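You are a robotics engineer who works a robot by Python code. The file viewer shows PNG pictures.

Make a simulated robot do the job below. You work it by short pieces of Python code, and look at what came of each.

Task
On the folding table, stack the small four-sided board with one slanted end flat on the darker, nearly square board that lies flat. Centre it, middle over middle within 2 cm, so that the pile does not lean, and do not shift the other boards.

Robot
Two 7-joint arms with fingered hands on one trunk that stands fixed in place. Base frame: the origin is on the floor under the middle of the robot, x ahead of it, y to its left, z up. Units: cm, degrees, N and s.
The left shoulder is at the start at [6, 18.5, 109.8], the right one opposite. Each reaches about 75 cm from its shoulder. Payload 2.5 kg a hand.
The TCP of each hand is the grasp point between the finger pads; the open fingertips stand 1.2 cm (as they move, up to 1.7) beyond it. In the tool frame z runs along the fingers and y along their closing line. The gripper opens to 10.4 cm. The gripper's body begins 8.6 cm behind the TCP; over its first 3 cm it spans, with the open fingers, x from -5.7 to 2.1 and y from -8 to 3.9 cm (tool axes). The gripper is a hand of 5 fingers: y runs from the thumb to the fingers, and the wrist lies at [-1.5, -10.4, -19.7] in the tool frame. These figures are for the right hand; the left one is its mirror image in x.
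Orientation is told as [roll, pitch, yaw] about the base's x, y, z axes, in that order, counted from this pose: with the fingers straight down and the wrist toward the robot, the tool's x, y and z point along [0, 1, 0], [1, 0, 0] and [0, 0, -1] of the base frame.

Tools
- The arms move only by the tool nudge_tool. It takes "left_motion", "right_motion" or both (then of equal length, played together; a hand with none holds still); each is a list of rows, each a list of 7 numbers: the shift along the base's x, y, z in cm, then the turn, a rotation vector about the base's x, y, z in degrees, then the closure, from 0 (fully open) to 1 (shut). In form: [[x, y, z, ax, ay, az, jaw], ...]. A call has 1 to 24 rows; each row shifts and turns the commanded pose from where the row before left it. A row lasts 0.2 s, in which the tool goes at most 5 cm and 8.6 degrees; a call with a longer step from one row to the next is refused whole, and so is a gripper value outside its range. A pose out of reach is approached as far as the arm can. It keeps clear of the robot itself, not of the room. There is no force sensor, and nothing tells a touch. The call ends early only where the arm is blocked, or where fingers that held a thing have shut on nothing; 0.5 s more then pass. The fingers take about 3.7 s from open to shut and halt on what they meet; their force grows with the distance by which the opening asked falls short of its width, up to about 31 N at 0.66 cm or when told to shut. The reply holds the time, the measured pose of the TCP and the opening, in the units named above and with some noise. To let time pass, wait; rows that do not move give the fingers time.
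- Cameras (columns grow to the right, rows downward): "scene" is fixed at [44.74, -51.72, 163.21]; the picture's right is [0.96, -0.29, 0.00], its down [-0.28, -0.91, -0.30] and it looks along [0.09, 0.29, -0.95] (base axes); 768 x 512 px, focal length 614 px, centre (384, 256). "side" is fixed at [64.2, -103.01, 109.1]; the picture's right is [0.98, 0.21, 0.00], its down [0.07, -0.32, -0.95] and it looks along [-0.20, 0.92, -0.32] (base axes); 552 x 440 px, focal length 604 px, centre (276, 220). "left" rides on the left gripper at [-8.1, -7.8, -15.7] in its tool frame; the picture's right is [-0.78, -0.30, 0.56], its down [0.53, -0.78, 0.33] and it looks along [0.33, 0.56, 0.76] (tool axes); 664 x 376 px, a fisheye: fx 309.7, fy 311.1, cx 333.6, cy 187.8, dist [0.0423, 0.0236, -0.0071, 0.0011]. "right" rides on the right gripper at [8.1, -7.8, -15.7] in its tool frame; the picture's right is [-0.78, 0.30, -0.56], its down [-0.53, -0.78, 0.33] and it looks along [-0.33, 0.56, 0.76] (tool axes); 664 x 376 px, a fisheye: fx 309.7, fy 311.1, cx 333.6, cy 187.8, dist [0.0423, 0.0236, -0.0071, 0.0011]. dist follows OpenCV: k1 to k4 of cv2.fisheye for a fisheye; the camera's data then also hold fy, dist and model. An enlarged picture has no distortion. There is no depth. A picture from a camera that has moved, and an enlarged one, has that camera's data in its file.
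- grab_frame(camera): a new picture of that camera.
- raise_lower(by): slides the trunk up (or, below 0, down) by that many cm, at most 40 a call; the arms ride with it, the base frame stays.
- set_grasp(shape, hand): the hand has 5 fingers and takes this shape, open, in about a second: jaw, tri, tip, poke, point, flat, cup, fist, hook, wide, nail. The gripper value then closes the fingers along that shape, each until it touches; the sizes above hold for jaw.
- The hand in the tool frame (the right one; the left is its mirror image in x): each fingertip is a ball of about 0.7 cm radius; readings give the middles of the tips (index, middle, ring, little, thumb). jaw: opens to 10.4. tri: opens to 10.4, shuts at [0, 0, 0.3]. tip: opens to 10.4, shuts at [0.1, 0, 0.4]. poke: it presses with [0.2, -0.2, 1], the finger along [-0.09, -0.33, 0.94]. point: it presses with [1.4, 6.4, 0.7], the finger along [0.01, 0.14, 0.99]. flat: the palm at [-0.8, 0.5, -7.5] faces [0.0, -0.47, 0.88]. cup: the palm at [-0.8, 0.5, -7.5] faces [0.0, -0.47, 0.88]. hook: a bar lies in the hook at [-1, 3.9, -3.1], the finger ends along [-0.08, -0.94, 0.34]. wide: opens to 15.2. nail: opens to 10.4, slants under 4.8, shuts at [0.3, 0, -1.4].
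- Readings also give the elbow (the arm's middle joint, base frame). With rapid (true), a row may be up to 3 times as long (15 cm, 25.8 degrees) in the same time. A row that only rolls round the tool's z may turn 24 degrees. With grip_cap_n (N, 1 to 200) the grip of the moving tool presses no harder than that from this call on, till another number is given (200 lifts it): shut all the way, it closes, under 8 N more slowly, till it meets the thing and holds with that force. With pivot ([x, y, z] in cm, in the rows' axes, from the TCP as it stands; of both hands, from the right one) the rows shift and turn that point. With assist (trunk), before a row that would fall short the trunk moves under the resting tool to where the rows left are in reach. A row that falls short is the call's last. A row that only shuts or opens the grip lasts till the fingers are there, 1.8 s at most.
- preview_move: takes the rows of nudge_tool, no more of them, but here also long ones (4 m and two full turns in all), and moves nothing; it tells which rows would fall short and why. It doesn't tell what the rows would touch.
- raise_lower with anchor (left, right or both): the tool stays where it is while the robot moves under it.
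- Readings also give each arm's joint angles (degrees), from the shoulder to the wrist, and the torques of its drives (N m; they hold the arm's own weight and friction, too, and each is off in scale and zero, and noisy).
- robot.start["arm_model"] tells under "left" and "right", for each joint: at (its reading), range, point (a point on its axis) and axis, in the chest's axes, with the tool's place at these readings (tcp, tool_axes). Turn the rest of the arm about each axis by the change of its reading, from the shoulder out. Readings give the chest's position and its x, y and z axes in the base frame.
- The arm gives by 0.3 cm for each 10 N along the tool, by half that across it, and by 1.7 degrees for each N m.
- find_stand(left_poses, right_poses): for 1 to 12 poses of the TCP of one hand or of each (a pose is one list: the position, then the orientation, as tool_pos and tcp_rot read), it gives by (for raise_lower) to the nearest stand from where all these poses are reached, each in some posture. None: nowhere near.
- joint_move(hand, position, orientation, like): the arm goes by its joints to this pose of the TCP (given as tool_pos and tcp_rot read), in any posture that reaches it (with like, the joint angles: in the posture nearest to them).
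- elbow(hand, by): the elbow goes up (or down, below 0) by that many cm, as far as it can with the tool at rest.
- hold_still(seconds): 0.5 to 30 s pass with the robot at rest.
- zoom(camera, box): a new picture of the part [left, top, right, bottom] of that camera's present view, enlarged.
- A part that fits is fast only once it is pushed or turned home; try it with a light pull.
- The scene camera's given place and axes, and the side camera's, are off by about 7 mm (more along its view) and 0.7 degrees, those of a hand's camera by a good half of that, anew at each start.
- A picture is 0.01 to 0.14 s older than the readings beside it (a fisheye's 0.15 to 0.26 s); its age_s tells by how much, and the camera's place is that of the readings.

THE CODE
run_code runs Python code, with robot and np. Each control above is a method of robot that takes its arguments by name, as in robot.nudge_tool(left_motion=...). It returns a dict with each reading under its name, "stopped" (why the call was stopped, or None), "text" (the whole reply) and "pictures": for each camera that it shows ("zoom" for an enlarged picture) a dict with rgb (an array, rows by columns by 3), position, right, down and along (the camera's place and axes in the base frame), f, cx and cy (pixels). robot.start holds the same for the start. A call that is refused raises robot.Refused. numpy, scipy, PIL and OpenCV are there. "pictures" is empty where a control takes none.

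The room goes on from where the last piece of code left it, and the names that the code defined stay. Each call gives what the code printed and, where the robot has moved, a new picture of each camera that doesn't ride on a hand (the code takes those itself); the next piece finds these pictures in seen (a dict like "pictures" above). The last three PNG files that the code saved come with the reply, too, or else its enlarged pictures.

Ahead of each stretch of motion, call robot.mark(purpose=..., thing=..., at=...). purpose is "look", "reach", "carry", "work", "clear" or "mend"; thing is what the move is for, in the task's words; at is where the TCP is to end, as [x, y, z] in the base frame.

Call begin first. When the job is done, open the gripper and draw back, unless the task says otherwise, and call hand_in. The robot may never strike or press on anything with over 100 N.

Request:
begin()

```text
The code runs in /workdir/runs/start0.
clock: 0.0
left_tool_pos: [51.2, -9.96, 102.4]
left_tcp_rot: [0.1, 0.1, -0.1]
left_gripper_width: 10.35
left_shape: jaw
left_fingertips: [[-0.57, 5.78, 0.27], [1.07, 5.85, 0.4], [2.78, 5.92, 0.02], [4.26, 5.72, -1.94], [0.0, -5.92, 0.23]]
left_joint angles: [95.4, -4.7, -68.6, 70.3, 51.8, -98.8, 65.9]
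left_joint torques: [14.2, 0.75, 3.63, -0.03, -0.96, 0.34, -0.01]
left_elbow: [32.83, 14.49, 112.87]
right_tool_pos: [36.17, -38.74, 101.78]
right_tcp_rot: [0.1, 0.1, 0.0]
right_gripper_width: 10.37
right_shape: jaw
right_fingertips: [[0.62, 5.73, 0.25], [-1.1, 5.92, 0.39], [-2.79, 5.91, 0.01], [-4.31, 5.72, -1.87], [0.02, -5.92, 0.24]]
right_joint angles: [2.7, 73.9, 39.7, 116.2, 79.8, -99.5, 15.6]
right_joint torques: [4.68, 7.7, 3.35, -0.6, -0.25, 0.75, -0.07]
right_elbow: [7.94, -44.89, 103.71]
trunk travel left (down, up): [-65.3, 19.7]
chest position: [0.37, -0.31, 109.86]
chest axes: [[1.0, -0.0002, -0.0034], [0.0002, 1.0, 0.0025], [0.0034, -0.0025, 1.0]]
at 0 s; pictures: scene, side
```

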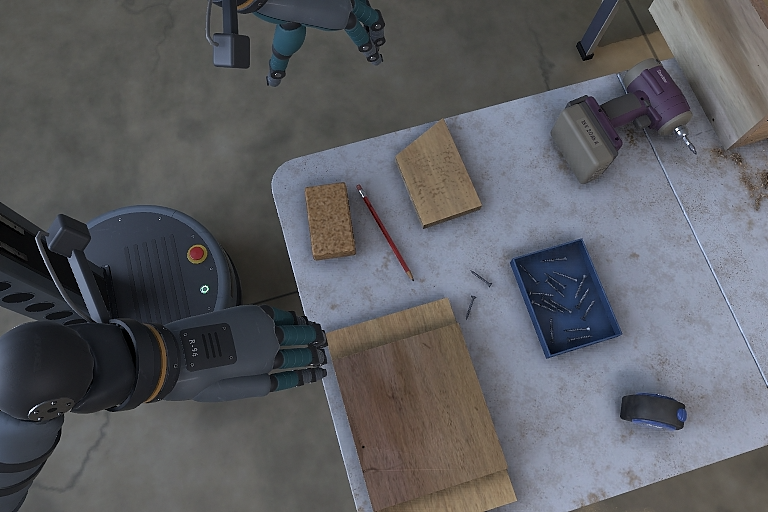

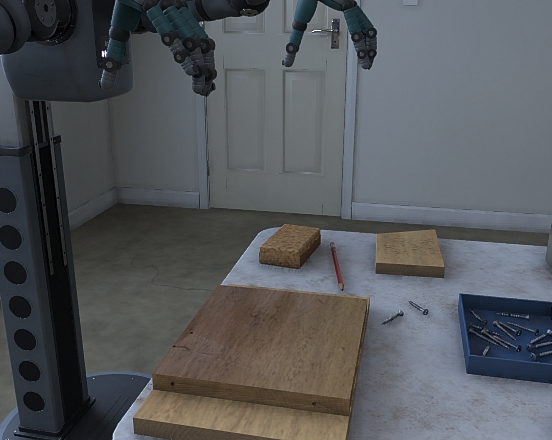

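```python
from PIL import Image
import json
print({k:(v if k not in('pictures','text') else None) for k,v in robot.start.items()})
for c,p in robot.start['pictures'].items(): print(c,{k:v for k,v in p.items() if k!='rgb'})
z1=robot.zoom(camera='scene',box=[370,105,510,245])['pictures']['zoom']
z2=robot.zoom(camera='side',box=[360,210,460,295])['pictures']['zoom']
z3=robot.zoom(camera='scene',box=[300,280,540,512])['pictures']['zoom']
for i,z in enumerate([z1,z2,z3]):
    Image.fromarray(z['rgb']).save(f'z{i+1}.png'); print(z['rgb'].shape,{k:v for k,v in z.items() if k!='rgb'})
```

```text
{'stopped': None, 'text': None, 'clock': 0.0, 'left_tool_pos': [51.2, -9.96, 102.4], 'left_tcp_rot': [0.1, 0.1, -0.1], 'left_gripper_width': 10.35, 'left_shape': 'jaw', 'left_fingertips': [[-0.57, 5.78, 0.27], [1.07, 5.85, 0.4], [2.78, 5.92, 0.02], [4.26, 5.72, -1.94], [0.0, -5.92, 0.23]], 'left_joint angles': [95.4, -4.7, -68.6, 70.3, 51.8, -98.8, 65.9], 'left_joint torques': [14.2, 0.75, 3.63, -0.03, -0.96, 0.34, -0.01], 'left_elbow': [32.83, 14.49, 112.87], 'right_tool_pos': [36.17, -38.74, 101.78], 'right_tcp_rot': [0.1, 0.1, 0.0], 'right_gripper_width': 10.37, 'right_shape': 'jaw', 'right_fingertips': [[0.62, 5.73, 0.25], [-1.1, 5.92, 0.39], [-2.79, 5.91, 0.01], [-4.31, 5.72, -1.87], [0.02, -5.92, 0.24]], 'right_joint angles': [2.7, 73.9, 39.7, 116.2, 79.8, -99.5, 15.6], 'right_joint torques': [4.68, 7.7, 3.35, -0.6, -0.25, 0.75, -0.07], 'right_elbow': [7.94, -44.89, 103.71], 'trunk travel left (down, up)': [-65.3, 19.7], 'chest position': [0.37, -0.31, 109.86], 'chest axes': [[1.0, -0.0002, -0.0034], [0.0002, 1.0, 0.0025], [0.0034, -0.0025, 1.0]], 'pictures': None, 'arm_model': {'left': {'at': [95.37, -4.74, -68.6, 70.35, 51.76, -98.79, 65.9], 'range': [[-66.0, 170.0], [-23.0, 147.0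], [-147.0, 147.0], [2.0, 144.0], [-164.0, 164.0], [-115.0, 115.0], [-172.0, 172.0]], 'point': [[5.63, 12.76, -0.02], [5.63, 18.78, -0.03], [13.66, 18.11, 0.75], [32.19, 14.7, 3.3], [35.99, 7.82, 6.26], [39.95, -7.8, 12.67], [43.28, -7.81, 8.29]], 'axis': [[0.0, -1.0, 0.0025], [-0.0969, 0.0025, 0.9953], [-0.9919, 0.0823, -0.0968], [0.0602, -0.366, -0.9287], [-0.2282, 0.9007, -0.3698], [-0.726, -0.4105, -0.5518], [-0.6063, 0.0032, 0.7952]], 'slides': [False, False, False, False, False, False, False], 'tcp': [50.5, -9.38, -6.99], 'tool_axes': [[0.0001, 1.0, -0.0039], [1.0, -0.0001, 0.0056], [0.0056, -0.0039, -1.0]]}, 'right': {'at': [2.73, 73.9, 39.67, 116.23, 79.76, -99.53, 15.58], 'range': [[-66.0, 170.0], [-23.0, 147.0], [-147.0, 147.0], [2.0, 144.0], [-164.0, 164.0], [-115.0, 115.0], [-172.0, 172.0]], 'point': [[5.63, -12.2, 0.05], [5.63, -18.22, 0.06], [5.74, -26.01, -2.16], [7.49, -44.53, -6.04], [13.51, -44.23, -0.2], [24.87, -39.59, 12.05], [28.21, -39.61, 7.68]], 'axis': [[0.0, -1.0, 0.0025], [-0.9987, -0.0001, -0.051], [0.0141, -0.9615, -0.2745], [-0.6753, -0.2116, 0.7065], [0.6552, 0.2677, 0.7064], [0.2132, -0.9626, 0.167], [0.6063, -0.0037, -0.7953]], 'slides': [False, False, False, False, False, False, False], 'tcp': [35.43, -38.18, -7.62], 'tool_axes': [[0.0004, 1.0, -0.0044], [1.0, -0.0004, 0.0056], [0.0056, -0.0044, -1.0]]}}}
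scene {'position': array([ 44.74, -51.72, 163.21]), 'right': array([ 0.9575, -0.2886,  0.    ]), 'down': array([-0.275 , -0.9124, -0.3031]), 'along': array([ 0.0875,  0.2902, -0.953 ]), 'f': 614.4, 'cx': 384.0, 'cy': 256.0, 'age_s': 0.045}
right {'position': array([ 28.36, -30.53, 117.39]), 'right': array([ 0.297 , -0.7764,  0.5558]), 'down': array([-0.7769, -0.535 , -0.332 ]), 'along': array([ 0.5551, -0.3332, -0.7621]), 'f': 309.7, 'cx': 333.6, 'cy': 187.8, 'fy': 311.1, 'dist': array([ 0.0423,  0.0236, -0.0071,  0.0011]), 'model': 'fisheye', 'age_s': 0.201}
left {'position': array([ 43.43, -17.86, 118.08]), 'right': array([-0.2965, -0.7753, -0.5576]), 'down': array([-0.7772,  0.5352, -0.331 ]), 'along': array([ 0.5551,  0.3352, -0.7613]), 'f': 309.7, 'cx': 333.6, 'cy': 187.8, 'fy': 311.1, 'dist': array([ 0.0423,  0.0236, -0.0071,  0.0011]), 'model': 'fisheye', 'age_s': 0.203}
side {'position': array([  64.2 , -103.01,  109.1 ]), 'right': array([0.9771, 0.2128, 0.    ]), 'down': array([ 0.0687, -0.3154, -0.9465]), 'along': array([-0.2014,  0.9248, -0.3228]), 'f': 604.4, 'cx': 276.0, 'cy': 220.0, 'age_s': 0.027}
(512, 768, 3) {'position': array([ 44.74, -51.72, 163.21]), 'right': array([ 0.9575, -0.2886,  0.    ]), 'down': array([-0.275 , -0.9124, -0.3031]), 'along': array([ 0.0875,  0.2902, -0.953 ]), 'f': 2247.0, 'cx': 179.2, 'cy': 552.2, 'age_s': 0.045}
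(440, 552, 3) {'position': array([  64.2 , -103.01,  109.1 ]), 'right': array([0.9771, 0.2128, 0.    ]), 'down': array([ 0.0687, -0.3154, -0.9465]), 'along': array([-0.2014,  0.9248, -0.3228]), 'f': 3128.9, 'cx': -417.6, 'cy': 51.8, 'age_s': 0.027}
(512, 768, 3) {'position': array([ 44.74, -51.72, 163.21]), 'right': array([ 0.9575, -0.2886,  0.    ]), 'down': array([-0.275 , -0.9124, -0.3031]), 'along': array([ 0.0875,  0.2902, -0.953 ]), 'f': 1356.0, 'cx': 304.6, 'cy': -53.0, 'age_s': 0.045}
at 0 s; pictures: z1.png, z2.png, z3.png
```

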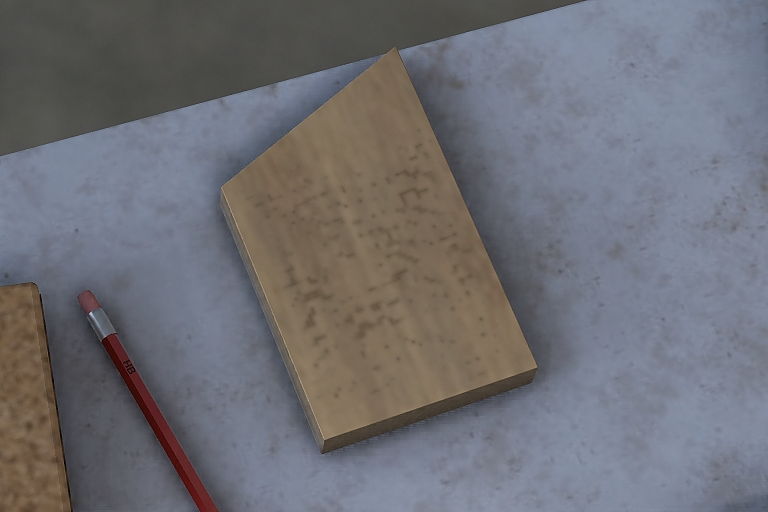

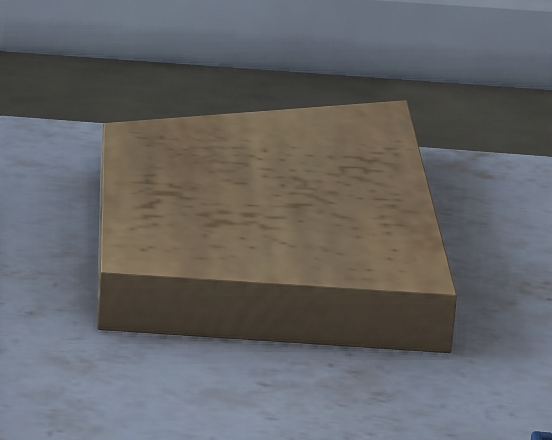

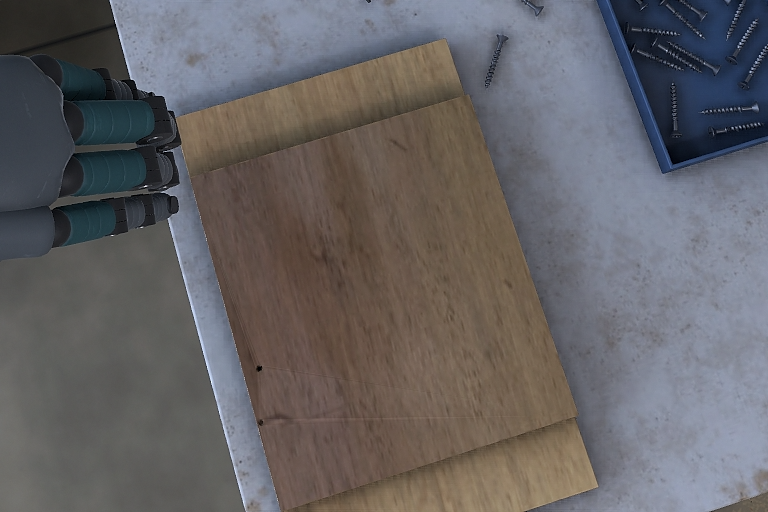

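```python
z4=robot.zoom(camera='side',box=[120,250,390,440])['pictures']['zoom']
Image.fromarray(z4['rgb']).resize((1104,880),Image.LANCZOS).save('z4.png'); print({k:v for k,v in z4.items() if k!='rgb'})
L0=robot.grab_frame(camera='left')['pictures']['left']
R0=robot.grab_frame(camera='right')['pictures']['right']
Image.fromarray(L0['rgb']).resize((1328,752),Image.LANCZOS).save('l.png')
Image.fromarray(R0['rgb']).resize((1328,752),Image.LANCZOS).save('r.png')
```

```text
{'position': array([  64.2 , -103.01,  109.1 ]), 'right': array([0.9771, 0.2128, 0.    ]), 'down': array([ 0.0687, -0.3154, -0.9465]), 'along': array([-0.2014,  0.9248, -0.3228]), 'f': 1235.8, 'cx': 318.9, 'cy': -9.8, 'age_s': 0.027}
at 0 s; pictures: z4.png, l.png, r.png
```

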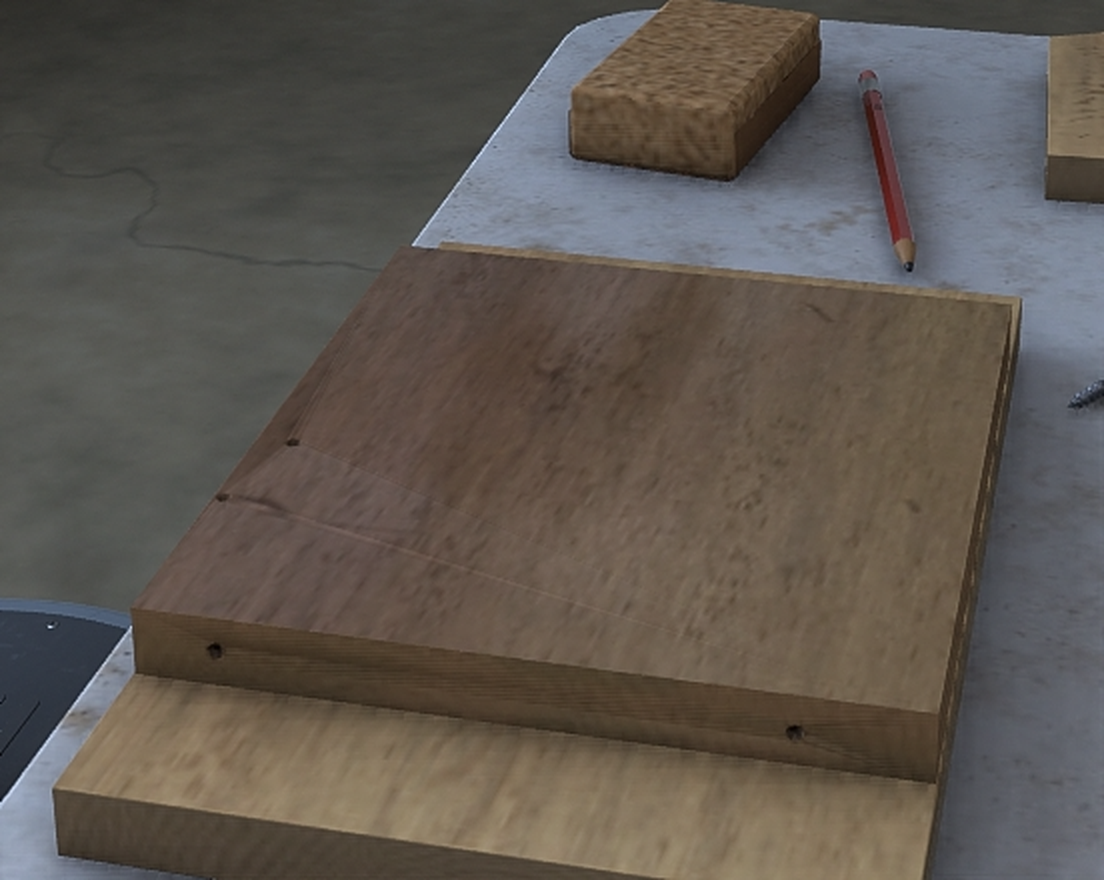

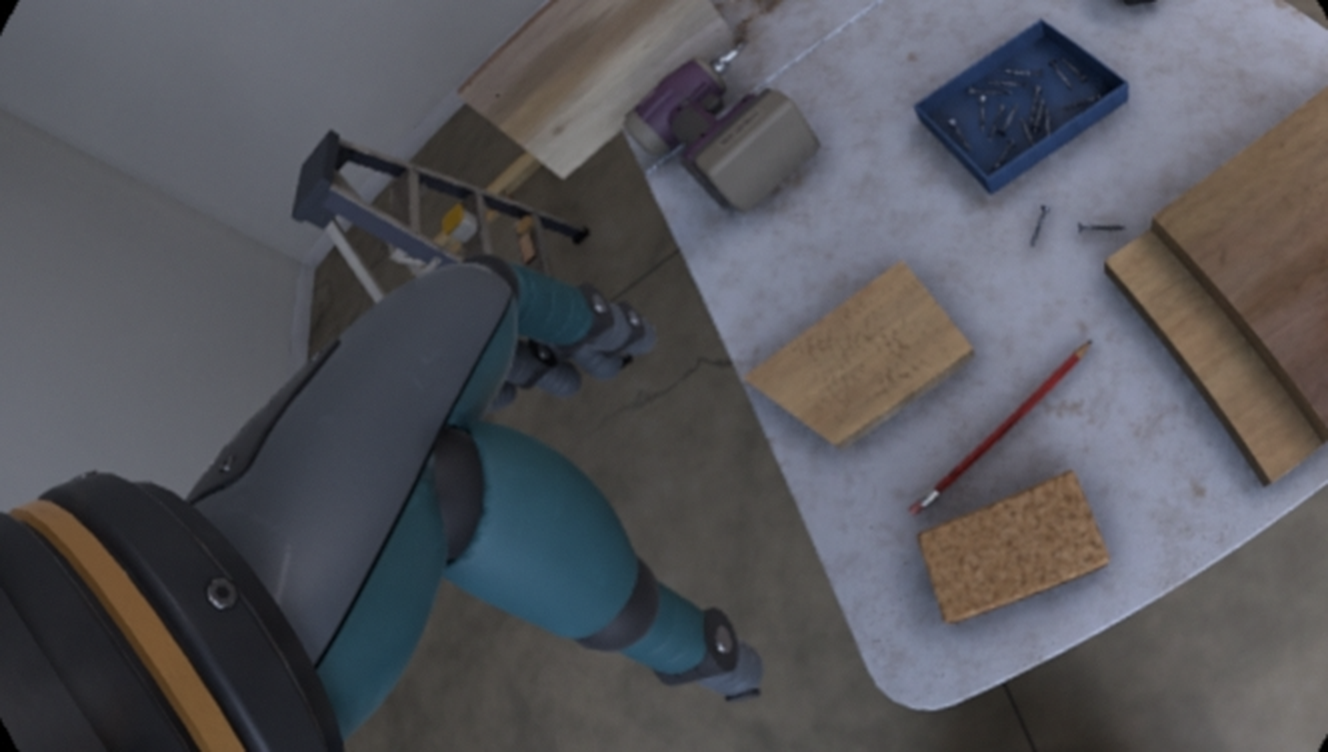

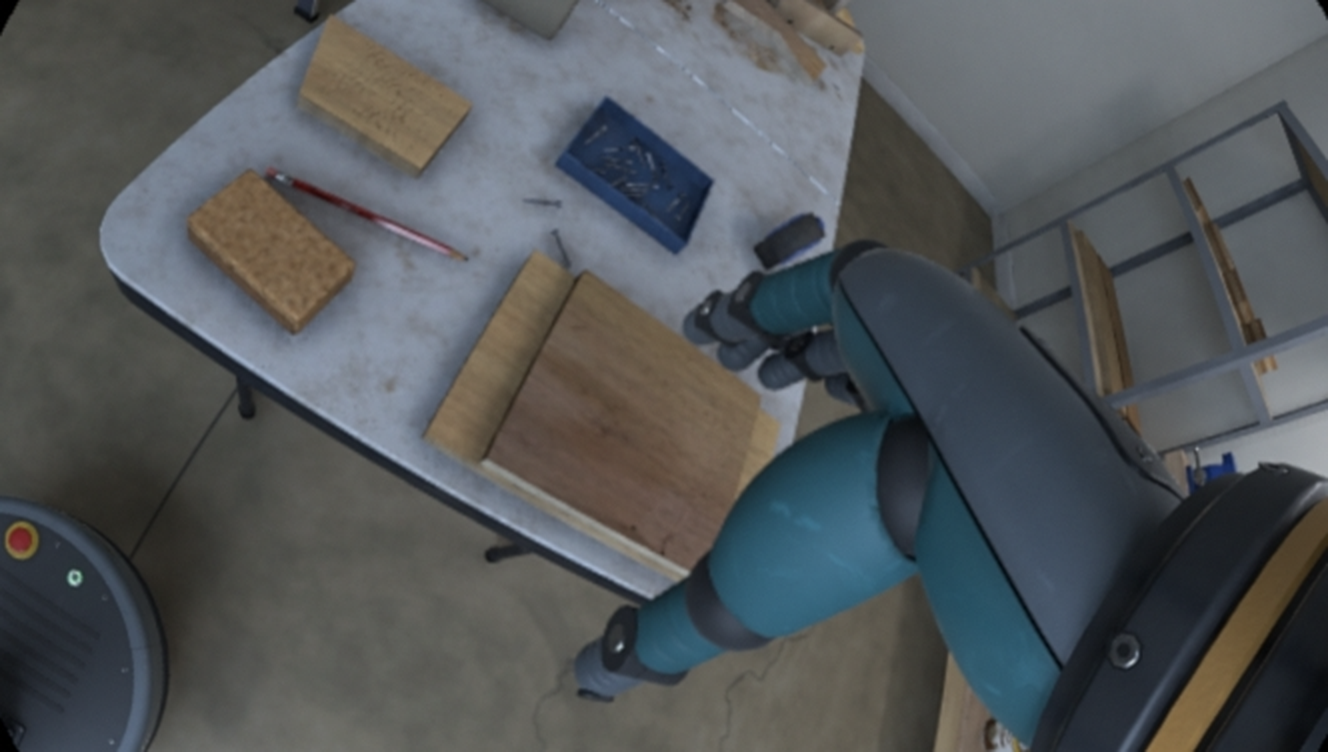

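```python
import cv2
def ray(p,u,v):
    if p.get('model')=='fisheye' :
        K=np.array([[p['f'],0,p['cx']],[0,p['fy'],p['cy']],[0,0,1.]])
        x,y=cv2.fisheye.undistortPoints(np.array([[[u,v]]],float),K,np.array(p['dist'],float))[0,0]
    else:
        x=(u-p['cx'])/p['f']; y=(v-p['cy'])/p.get('fy',p['f'])
    d=p['right']*x+p['down']*y+p['along']
    return np.array(p['position'],float),d/np.linalg.norm(d)
def tri(rs):
    A=sum(np.eye(3)-np.outer(d,d) for o,d in rs); b=sum((np.eye(3)-np.outer(d,d))@o for o,d in rs)
    P=np.linalg.solve(A,b)
    return P,[round(float(np.linalg.norm(np.cross(P-o,d))),2) for o,d in rs]
def onz(r,z):
    o,d=r; return o+d*(z-o[2])/d[2]
obs={
 'A':[(z1,221,187),(z2,104,124),(L0,838/2,445/2),(R0,300/2,93/2)],
 'B':[(z1,396,46),(z2,406,100),(L0,745/2,379/2),(R0,333/2,15/2)],
 'C':[(z1,537,367),(z2,456,294),(L0,902/2,261/2),(R0,471/2,104/2)],
 'D':[(z1,324,440),(z2,101,272),(L0,973/2,349/2),(R0,418/2,167/2)],
 'd1':[(z3,193,176),(z4,400/2,247/2),(R0,487/2,458/2)],
 'd2':[(z3,466,95),(z4,1012/2,304/2),(R0,584/2,271/2),(L0,1154/2,219/2)],
 'd3':[(z3,577,416),(z4,939/2,713/2),(R0,761/2,395/2)],
 'd4':[(z3,282,511),(z4,131/2,608/2)],
}
for k,o in obs.items():
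    P,e=tri([ray(*a) for a in o]); P2,e2=tri([ray(*a) for a in o[:2]])
    print(k,P.round(2),e,P2.round(2),e2)
z5=robot.zoom(camera='left',box=[350,110,510,240])['pictures']['zoom']
z6=robot.zoom(camera='right',box=[130,0,260,100])['pictures']['zoom']
z7=robot.zoom(camera='right',box=[200,110,410,300])['pictures']['zoom']
for i,z in enumerate([z5,z6,z7]):
    Image.fromarray(z['rgb']).resize((1328,752),Image.LANCZOS).save(f'z{i+5}.png'); print(z['rgb'].shape,{k:v for k,v in z.items() if k!='rgb'})
```

```text
A [60.2  -9.74 75.79] [0.94, 0.56, 0.32, 0.8] [59.98 -9.35 75.07] [0.61, 0.61]
B [69.5  -5.45 75.83] [0.85, 0.57, 0.22, 0.87] [69.39 -4.99 75.06] [0.54, 0.54]
C [ 70.38 -21.28  75.75] [0.89, 0.48, 0.2, 0.9] [ 70.2  -21.36  75.24] [0.55, 0.55]
D [ 60.88 -21.78  75.74] [0.97, 0.47, 0.24, 0.89] [ 60.62 -21.86  75.25] [0.6, 0.6]
d1 [ 42.4  -37.84  77.48] [0.91, 0.31, 0.71] [ 42.04 -37.84  77.19] [0.56, 0.56]
d2 [ 60.62 -37.78  77.45] [1.01, 0.44, 0.72, 0.03] [ 60.38 -37.97  77.2 ] [0.68, 0.68]
d3 [ 60.71 -58.    77.6 ] [1.11, 0.28, 0.97] [ 60.35 -58.37  77.5 ] [0.64, 0.64]
d4 [ 41.95 -58.17  77.44] [0.67, 0.67] [ 41.95 -58.17  77.44] [0.67, 0.67]
(664, 664, 3) {'position': array([ 43.43, -17.86, 118.08]), 'right': array([-0.2965, -0.7753, -0.5576]), 'down': array([-0.7772,  0.5352, -0.331 ]), 'along': array([ 0.5551,  0.3352, -0.7613]), 'f': 1130.2, 'cx': -60.3, 'cy': 385.4, 'age_s': 0.203}
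(664, 664, 3) {'position': array([ 28.36, -30.53, 117.39]), 'right': array([ 0.297 , -0.7764,  0.5558]), 'down': array([-0.7769, -0.535 , -0.332 ]), 'along': array([ 0.5551, -0.3332, -0.7621]), 'f': 1100.9, 'cx': 936.4, 'cy': 923.6, 'age_s': 0.201}
(664, 664, 3) {'position': array([ 28.36, -30.53, 117.39]), 'right': array([ 0.297 , -0.7764,  0.5558]), 'down': array([-0.7769, -0.535 , -0.332 ]), 'along': array([ 0.5551, -0.3332, -0.7621]), 'f': 902.9, 'cx': 428.3, 'cy': 274.4, 'age_s': 0.201}
at 0 s; pictures: z5.png, z6.png, z7.png
```

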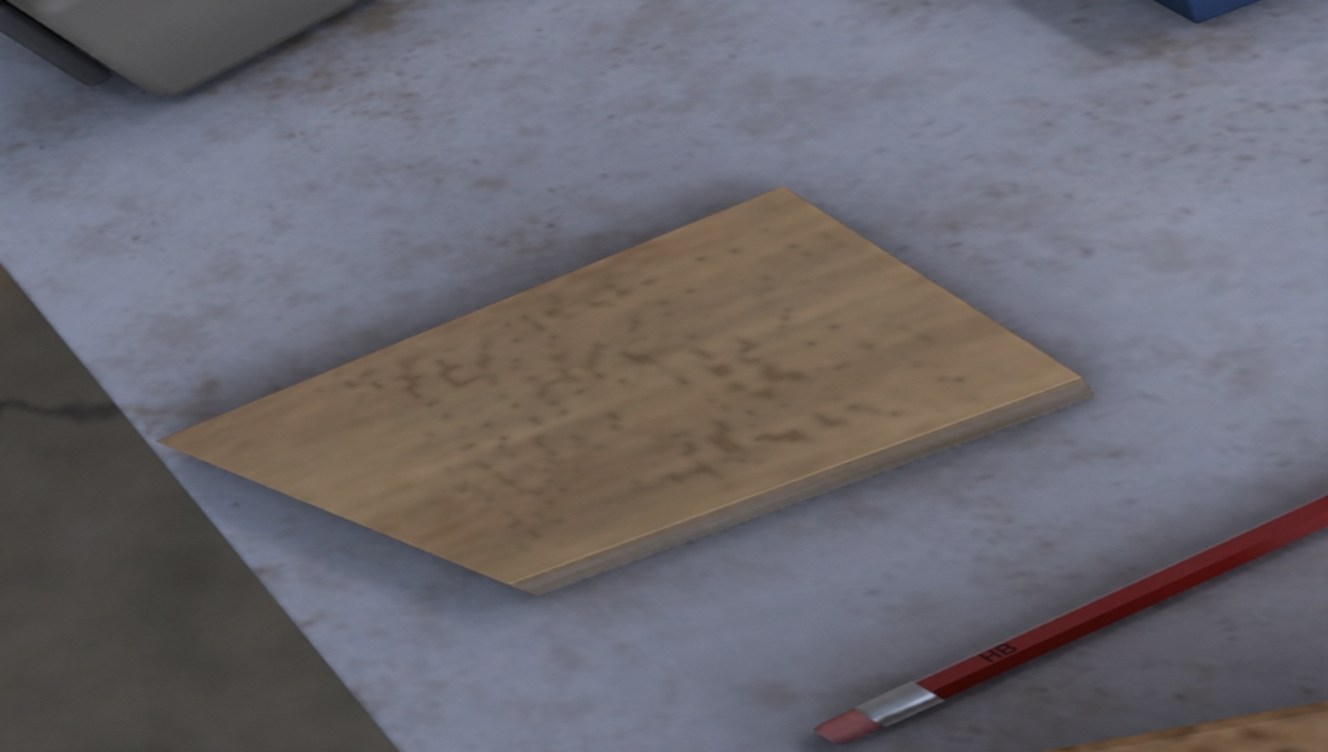

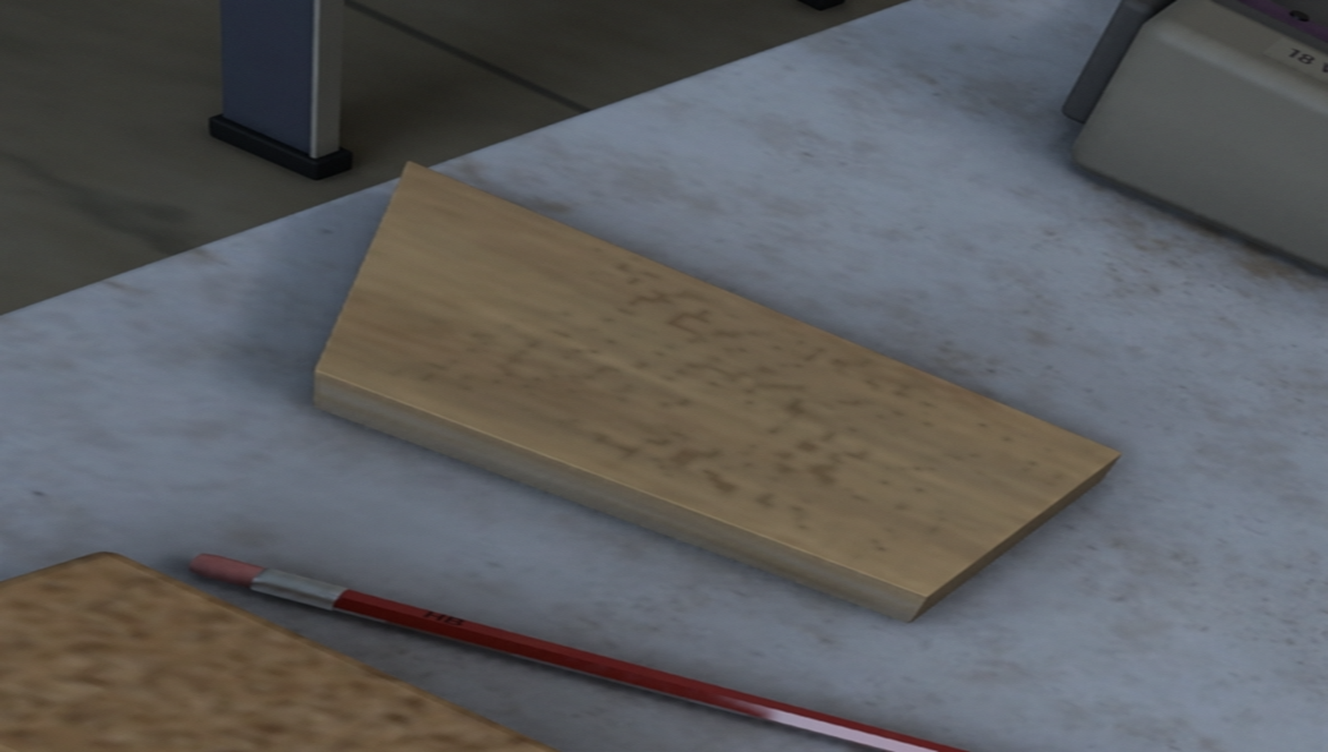

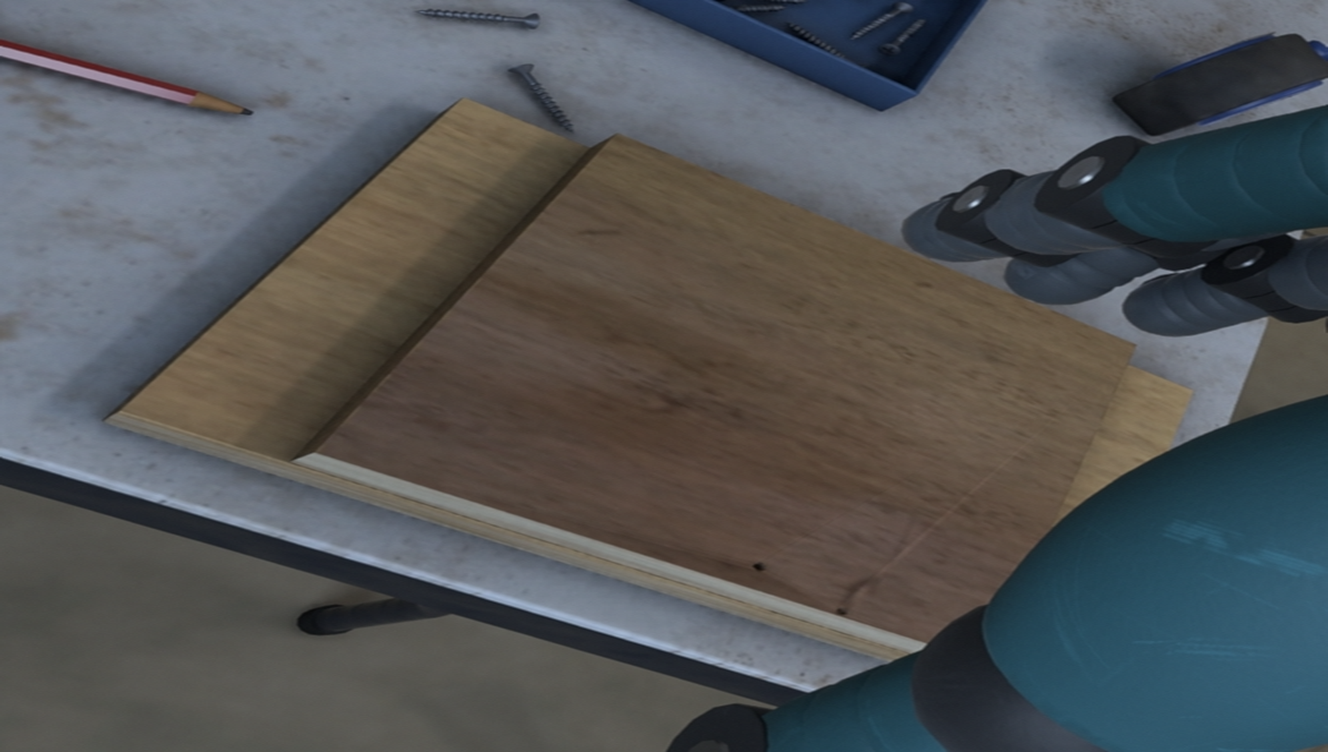

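```python
from scipy.spatial.transform import Rotation as Rot
from PIL import ImageDraw
R_0=np.array([[0,1,0],[1,0,0],[0,0,-1.]]).T
def toolR(rpy): return Rot.from_euler('xyz',rpy,degrees=True).as_matrix()@R_0
def tips(r,h): return np.array(r[h+'_tool_pos'])+np.array(r[h+'_fingertips'])@toolR(r[h+'_tcp_rot']).T
def proj(p,P):
    d=np.array(P)-p['position']; x,y,z=d@p['right'],d@p['down'],d@p['along']
    if p.get('model')=='fisheye':
        r=np.hypot(x,y); th=np.arctan2(r,z); k=p['dist']
        td=th*(1+k[0]*th**2+k[1]*th**4+k[2]*th**6+k[3]*th**8)
        return np.array([p['f']*td*x/r+p['cx'],p['fy']*td*y/r+p['cy']])
    return np.array([p['f']*x/z+p['cx'],p['f']*y/z+p['cy']])
S=robot.start
TL=tips(S,'left');TR=tips(S,'right')
za=robot.zoom(camera='scene',box=[250,0,400,100])['pictures']['zoom']
zb=robot.zoom(camera='side',box=[270,0,390,90])['pictures']['zoom']
zc=robot.zoom(camera='side',box=[90,10,230,110])['pictures']['zoom']
def show(z,pts,name,s=2,rad=0.7):
    im=Image.fromarray(z['rgb']); im=im.resize((im.width*s,im.height*s),Image.LANCZOS); d=ImageDraw.Draw(im)
    for P in pts:
        u,v=proj(z,P)*s; r=rad*z['f']/((P-z['position'])@z['along'])*s
        d.ellipse([u-r,v-r,u+r,v+r],outline='red'); print(name,round(u),round(v),round(r))
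    im.save(name)
show(za,TL,'a.png');show(zb,TL,'b.png');show(zc,TR,'c.png')
```

```text
a.png 1358 641 62
a.png 1322 528 61
a.png 1285 384 61
a.png 1229 169 62
a.png 340 854 63
b.png 842 587 44
b.png 854 588 43
b.png 868 556 42
b.png 869 428 42
b.png 135 569 42
c.png 899 646 50
c.png 872 671 51
c.png 828 657 52
c.png 769 522 54
c.png 115 629 49
at 0 s; pictures: a.png, b.png, c.png
```

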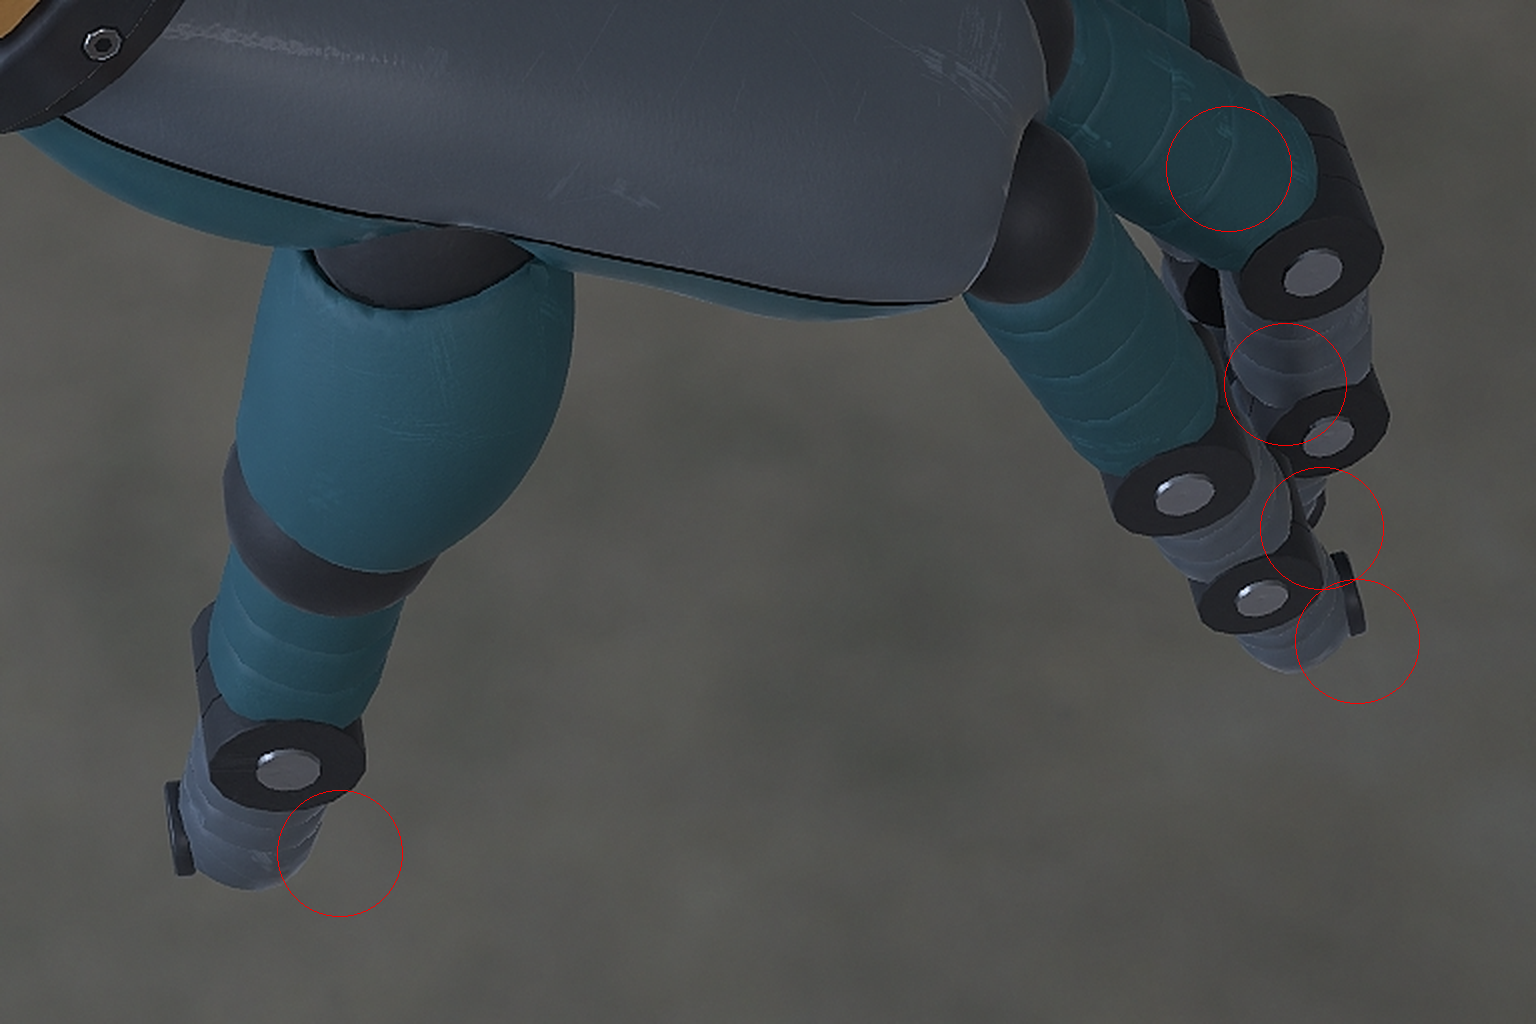

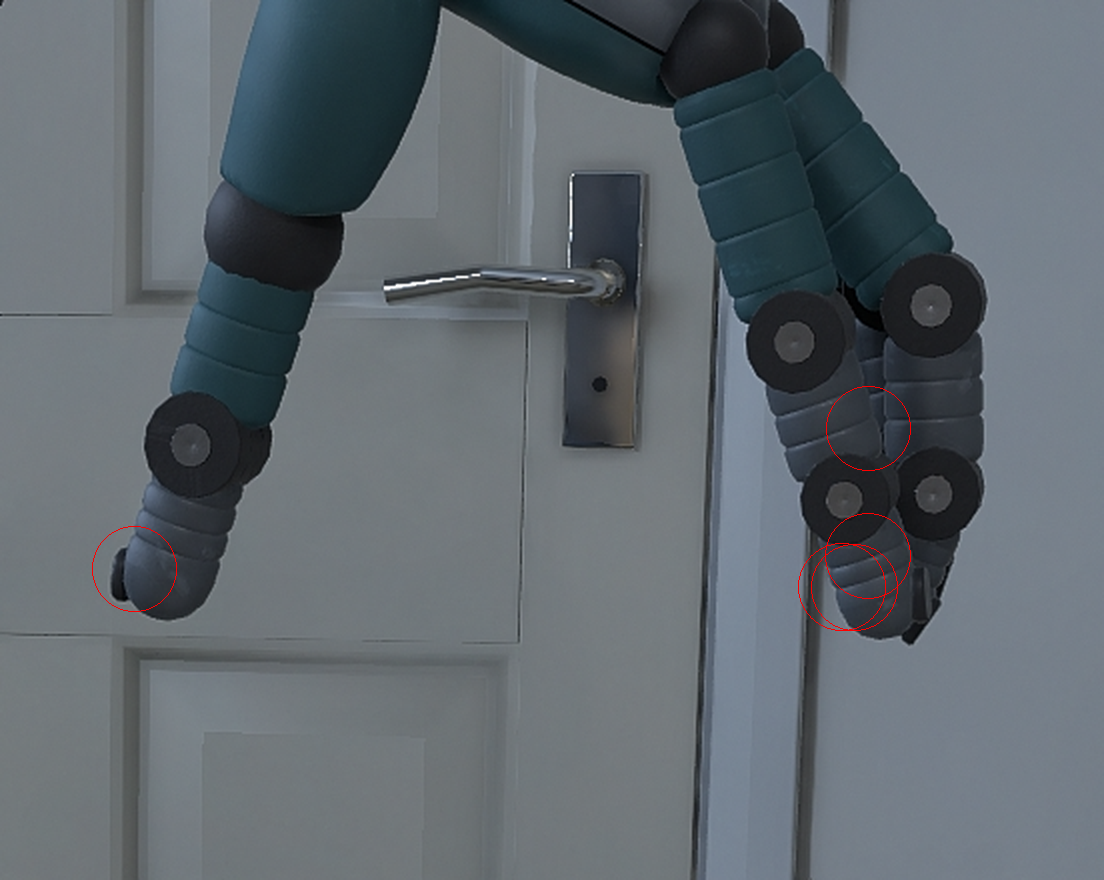

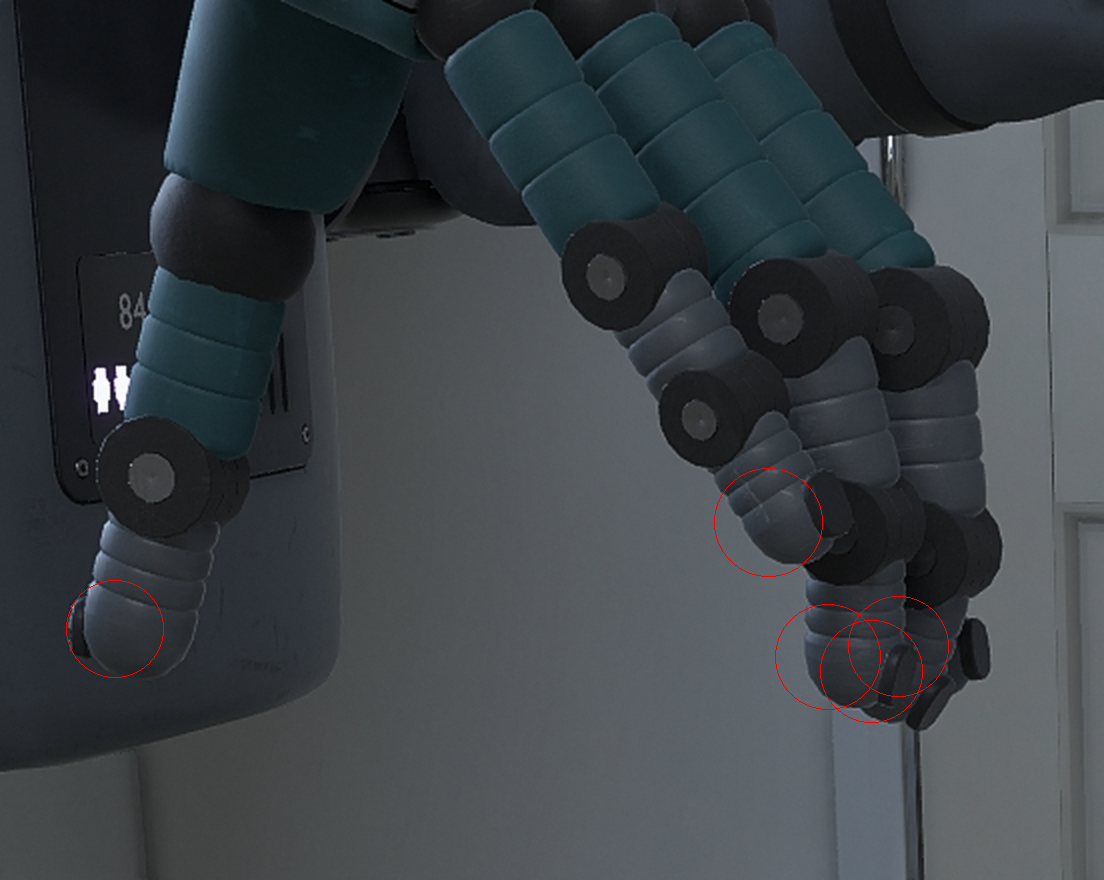

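```python
from scipy.optimize import least_squares
k=664/752
O=[] # name, cam, pic,u,v,sigma(px)
def add(n,c,p,u,v,s=1.5): O.append((n,c,p,u,v,s))
for n,(u,v) in dict(A=(221,187),B=(396,46),C=(537,367),D=(324,440),Db=(322,454),Cb=(533,382)).items(): add(n,'scene',z1,u,v)
for n,(u,v) in dict(A=(104,124),B=(406,100),C=(456,294),D=(101,272),Db=(98,329),Cb=(451,352)).items(): add(n,'side',z2,u,v)
for n,(u,v) in dict(A=(512,583),B=(157,441),C=(783,186),D=(1082,376),Db=(1094,397),Ab=(538,596)).items(): add(n,'left',z5,u/2,v*k)
for n,(u,v) in dict(A=(316,371),B=(408,161),C=(1121,455),D=(925,597),Db=(911,622),Ab=(313,403)).items(): add(n,'right',z6,u/2,v*k)
for n,(u,v) in dict(d1=(193,176),d2=(466,95),d3=(577,416),k1=(259,368),k2=(261,422),l1=(177,117),l2=(446,39),l3=(598,486)).items(): add(n,'scene',z3,u,v)
for n,(u,v) in dict(d1=(400,247),d2=(1012,304),d3=(939,713),d4=(131,608),k1=(292,442),k2=(222,497),l1=(442,242),l2=(1022,297),d3b=(935,783),d4b=(136,673),pen=(909,270)).items(): add(n,'side',z4,u/2,v/2)
for n,(u,v) in dict(d1=(313,453),d2=(616,134),d3=(1137,345),k1=(758,567),k2=(842,611),l1=(119,411),l2=(464,97),l3=(1193,390)).items(): add(n,'right',z7,u/2,v*k)
add('pen','right',z7,252/2,113*k); add('pen','left',L0,1091/2,341/2,1); add('pen','scene',S['pictures']['scene'],413.5,281.5,1)
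add('d4','scene',z3,282,511,3)
add('d2','left',L0,1154/2,219/2,1);add('l2','left',L0,1105/2,261/2,1);add('l1','left',L0,1270/2,480/2,1.5)
known={'Lt':TL[4],'Li':TL[0],'Rt':TR[4],'Rl':TR[3]}
add('Lt','scene',za,252/2,824/2,4);add('Li','scene',za,1291/2,614/2,5)
add('Lt','side',zb,171/2,574/2,3);add('Li','side',zb,879/2,595/2,3)
add('Rt','side',zc,139/2,625/2,3);add('Rl','side',zc,793/2,517/2,3)
cams=['scene','side','left','right']
def corr(p,c,dc):
    q=dict(p); R=Rot.from_rotvec(dc[3:],degrees=True).as_matrix()
    q['position']=p['position']+dc[:3]
    for a in('right','down','along'): q[a]=R@p[a]
    return q
lev={'A':0,'B':0,'C':0,'D':0,'d1':1,'d2':1,'d3':1,'d4':1,'k1':1,'k2':1,'l1':2,'l2':2,'l3':2,'pen':4}
names=list(lev)
def unpack(x):
    dc={c:x[6*i:6*i+6] for i,c in enumerate(cams)}; zs=x[24:29]
    P={n:np.array([*x[29+2*i:31+2*i],zs[lev[n]]]) for i,n in enumerate(names)}
    for n in 'ACD': P[n+'b']=np.array([*P[n][:2],zs[3]])
    for n in('d3','d4'): P[n+'b']=np.array([*P[n][:2],zs[2]])
    P.update(known); return dc,zs,P
def res(x):
    dc,zs,P=unpack(x); r=[]
    for n,c,p,u,v,s in O: r+=list((proj(corr(p,c,dc[c]),P[n])-[u,v])/s)
    for c in cams:
        s=0.5 if c in('scene','side') else 0.28
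        r+=list(dc[c]/s)
    return np.array(r)
x0=np.zeros(29+2*len(names)); x0[24:29]=[75.7,77.5,75.7,74,74.4]
for i,n in enumerate(names):
    o=[a for a in O if a[0]==n][0]; x0[29+2*i:31+2*i]=onz(ray(o[2],o[3],o[4]),x0[24+lev[n]])[:2]
sol=least_squares(res,x0); dc,zs,P=unpack(sol.x)
sd=np.sqrt(np.diag(np.linalg.inv(sol.jac.T@sol.jac)))
print(sol.cost,len(sol.fun),np.abs(sol.fun).max()); print({c:v.round(2) for c,v in dc.items()}); print(zs.round(2),sd[24:33].round(2))
for n in names: print(n,P[n].round(2))
def centroid(Q):
    Q=np.array(Q)[:,:2]; x,y=Q.T; x1,y1=np.roll(x,-1),np.roll(y,-1); cr=x*y1-x1*y; a=cr.sum()/2
    return np.array([((x+x1)*cr).sum(),((y+y1)*cr).sum()])/(6*a)
cs=centroid([P[n] for n in 'ABCD']); cd=centroid([P[n] for n in('d1','d2','d3','d4')])
print(cs,cd)
for a,b in('DA','CB','DC'):
    v=P[b]-P[a]; print(a,b,np.linalg.norm(v),np.degrees(np.arctan2(v[1],v[0])))
```

```text
24.214938535534547 152 2.2011689489499724
{'scene': array([ 0.66,  0.19, -1.1 , -0.02, -0.29,  0.19]), 'side': array([-0.08,  0.09, -0.44,  0.36, -0.07,  0.29]), 'left': array([-0.17, -0.13,  0.15, -0.26,  0.19,  0.22]), 'right': array([-0.02, -0.34, -0.56, -0.33,  0.45, -0.23])}
[75.76 77.52 75.77 74.09 74.4 ] [0.12 0.11 0.12 0.12 0.15 0.09 0.14 0.11 0.16]
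A [ 60.08 -10.11  75.76]
B [69.31 -5.75 75.76]
C [ 70.23 -21.74  75.76]
D [ 60.78 -22.28  75.76]
d1 [ 42.46 -38.14  77.52]
d2 [ 60.59 -38.09  77.52]
d3 [ 60.69 -58.13  77.52]
d4 [ 42.49 -58.15  77.52]
k1 [ 43.41 -50.22  77.52]
k2 [ 42.7  -53.17  77.52]
l1 [ 42.42 -33.9   75.77]
l2 [ 60.75 -33.88  75.77]
l3 [ 60.82 -62.35  75.77]
pen [ 56.91 -29.79  74.4 ]
[ 65.31056525 -14.91547171] [ 51.55804278 -48.13433333]
D A 12.19522303099729 93.28181327245228
C B 16.011309850458677 93.27122319202451
D C 9.466921652120602 3.287411574418855
at 0 s; pictures: none, as the robot has not moved
```

```python
print(robot.find_stand(right_poses=[[65.1,-14.5,75.45,0,0,3.3],[65.1,-14.5,83,0,0,3.3],[51.4,-48.2,78.9,0,0,0],[51.4,-48.2,90,0,0,0]])['text'])
print(robot.find_stand(left_poses=[[65.1,-15.3,75.45,0,0,3.3],[51.4,-48.2,78.9,0,0,-45]])['text'])
print(robot.preview_move(right_motion=[[28.9,24.2,-19.8,0,0,3.3,0],[0,0,-6.5,0,0,0,0],[0,0,7,0,0,0,0],[-13.7,-33.7,0,0,0,-3.3,0],[0,0,-3.5,0,0,0,0]],
 left_motion=[[-10,28,0,0,0,0,0]]+[[0,0,0,0,0,0,0]]*4)['text'])
```

```text
by: -10.0
by: None
every row is in reach
left fingertips at the last pose, as now bent (base frame): [[46.9, 17.6, 102.1], [47.0, 19.3, 102.0], [47.1, 21.0, 102.4], [46.8, 22.5, 104.3], [35.2, 18.2, 102.2]]
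right fingertips at the last pose, as now bent (base frame): [[57.0, -47.5, 78.7], [57.1, -49.2, 78.6], [57.1, -50.9, 79.0], [56.9, -52.4, 80.9], [45.3, -48.1, 78.8]]
at 0 s; pictures: scene, side
```

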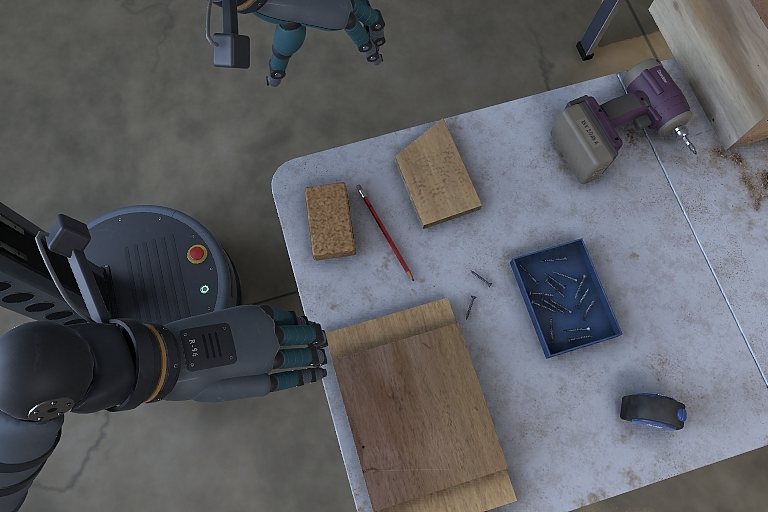

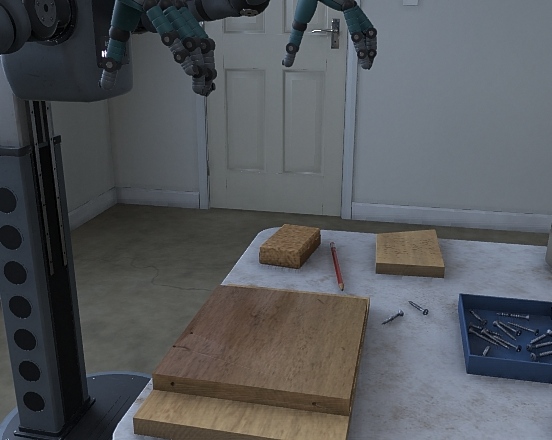

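```python
yaw=3.28
ex=np.array([np.cos(np.radians(yaw)),np.sin(np.radians(yaw))]); ey=np.array([-ex[1],ex[0]])
mid=(P['C'][:2]+P['D'][:2])/2
g=mid+ey*((cs-mid)@ey+0.4); print(g)
def bez(ctrl,n):
    ctrl=np.array(ctrl,float); t=np.linspace(0,1,400)[:,None,None]; Q=np.repeat(ctrl[None],400,0)
    while Q.shape[1]>1: Q=Q[:,:-1]*(1-t)+Q[:,1:]*t
    Q=Q[:,0]; L=np.r_[0,np.cumsum(np.linalg.norm(np.diff(Q,axis=0),axis=1))]
    s=np.linspace(0,1,n+1); s=s*s*(3-2*s)
    return np.array([np.interp(s*L[-1],L,Q[:,i]) for i in range(3)]).T,s
def rows(ctrl,n,rot=(0,0,0),j0=0,j1=None):
    Q,s=bez(ctrl,n); j1=j0 if j1 is None else j1
    return [[float(a) for a in (*(Q[i+1]-Q[i]),*(np.array(rot)*(s[i+1]-s[i])),j0+(j1-j0)*s[i+1])] for i in range(n)]
def rep(r):
    print({k:r[k] for k in('stopped','clock','right_tool_pos','right_tcp_rot','right_gripper_width','right_fingertips','right_joint angles','right_joint torques','right_elbow','left_tool_pos','chest position')})
pre=np.array([*g,80.0])
robot.mark(purpose='reach',thing='small four-sided board with one slanted end',at=[float(g[0]),float(g[1]),75.45])
r=robot.set_grasp(shape='wide',hand='right'); rep(r)
p0=np.array(r['right_tool_pos'])
RM=rows([p0,pre+[-3,-2.5,12],pre],16,(0,0,yaw),0,0.22)
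LM=rows([[0,0,0],[-5,19,0]],9)+[[0,0,0,0,0,0,0]]*7
print(max(np.linalg.norm(a[:3]) for a in RM))
r=robot.nudge_tool(right_motion=RM,left_motion=LM); rep(r)
rpre=r
R1=robot.grab_frame(camera='right')['pictures']['right']
Image.fromarray(R1['rgb']).resize((1328,752),Image.LANCZOS).save('r.png')
T=tips(r,'right'); print(T.round(2))
zs1=robot.zoom(camera='side',box=[345,180,475,290])['pictures']['zoom']
show(corr(zs1,'side',dc['side']),T,'b.png')
```

```text
[ 65.07404504 -14.52837021]
{'stopped': None, 'clock': 0.9, 'right_tool_pos': [36.14, -38.69, 101.82], 'right_tcp_rot': [0.2, 0.1, 0.0], 'right_gripper_width': 15.01, 'right_fingertips': [[0.61, 8.18, -1.27], [-1.06, 8.23, -1.26], [-2.87, 8.25, -1.61], [-4.51, 7.42, -3.39], [-0.14, -8.29, -1.41]], 'right_joint angles': [2.8, 74.0, 39.7, 116.2, 79.9, -99.6, 15.7], 'right_joint torques': [4.76, 7.71, 3.37, -0.55, -0.27, 0.8, -0.07], 'right_elbow': [7.94, -44.89, 103.71], 'left_tool_pos': [51.18, -9.92, 102.35], 'chest position': [0.37, -0.31, 109.86]}
4.181511065525103
{'stopped': None, 'clock': 4.2, 'right_tool_pos': [59.42, -19.04, 88.47], 'right_tcp_rot': [0.1, -0.1, 2.3], 'right_gripper_width': 12.61, 'right_fingertips': [[0.53, 6.98, -0.34], [-1.11, 7.09, -0.31], [-2.7, 7.12, -0.58], [-4.37, 6.75, -2.68], [0.0, -7.1, -0.52]], 'right_joint angles': [-65.7, 146.2, 45.9, 80.5, 86.1, -36.9, 50.9], 'right_joint torques': [12.63, -0.2, 3.5, -2.88, -0.44, 0.45, -0.03], 'right_elbow': [27.73, -32.38, 117.85], 'left_tool_pos': [46.21, 9.29, 102.42], 'chest position': [0.48, -0.01, 109.68]}
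[[ 66.37 -18.23  88.82]
 [ 66.55 -19.87  88.79]
 [ 66.64 -21.45  89.06]
 [ 66.34 -23.14  91.15]
 [ 52.32 -19.33  88.98]]
b.png 662 -94 40
b.png 674 -69 41
b.png 682 -62 42
b.png 674 -164 43
b.png -146 -130 39
at 4 s; pictures: scene, side, r.png, b.png
```

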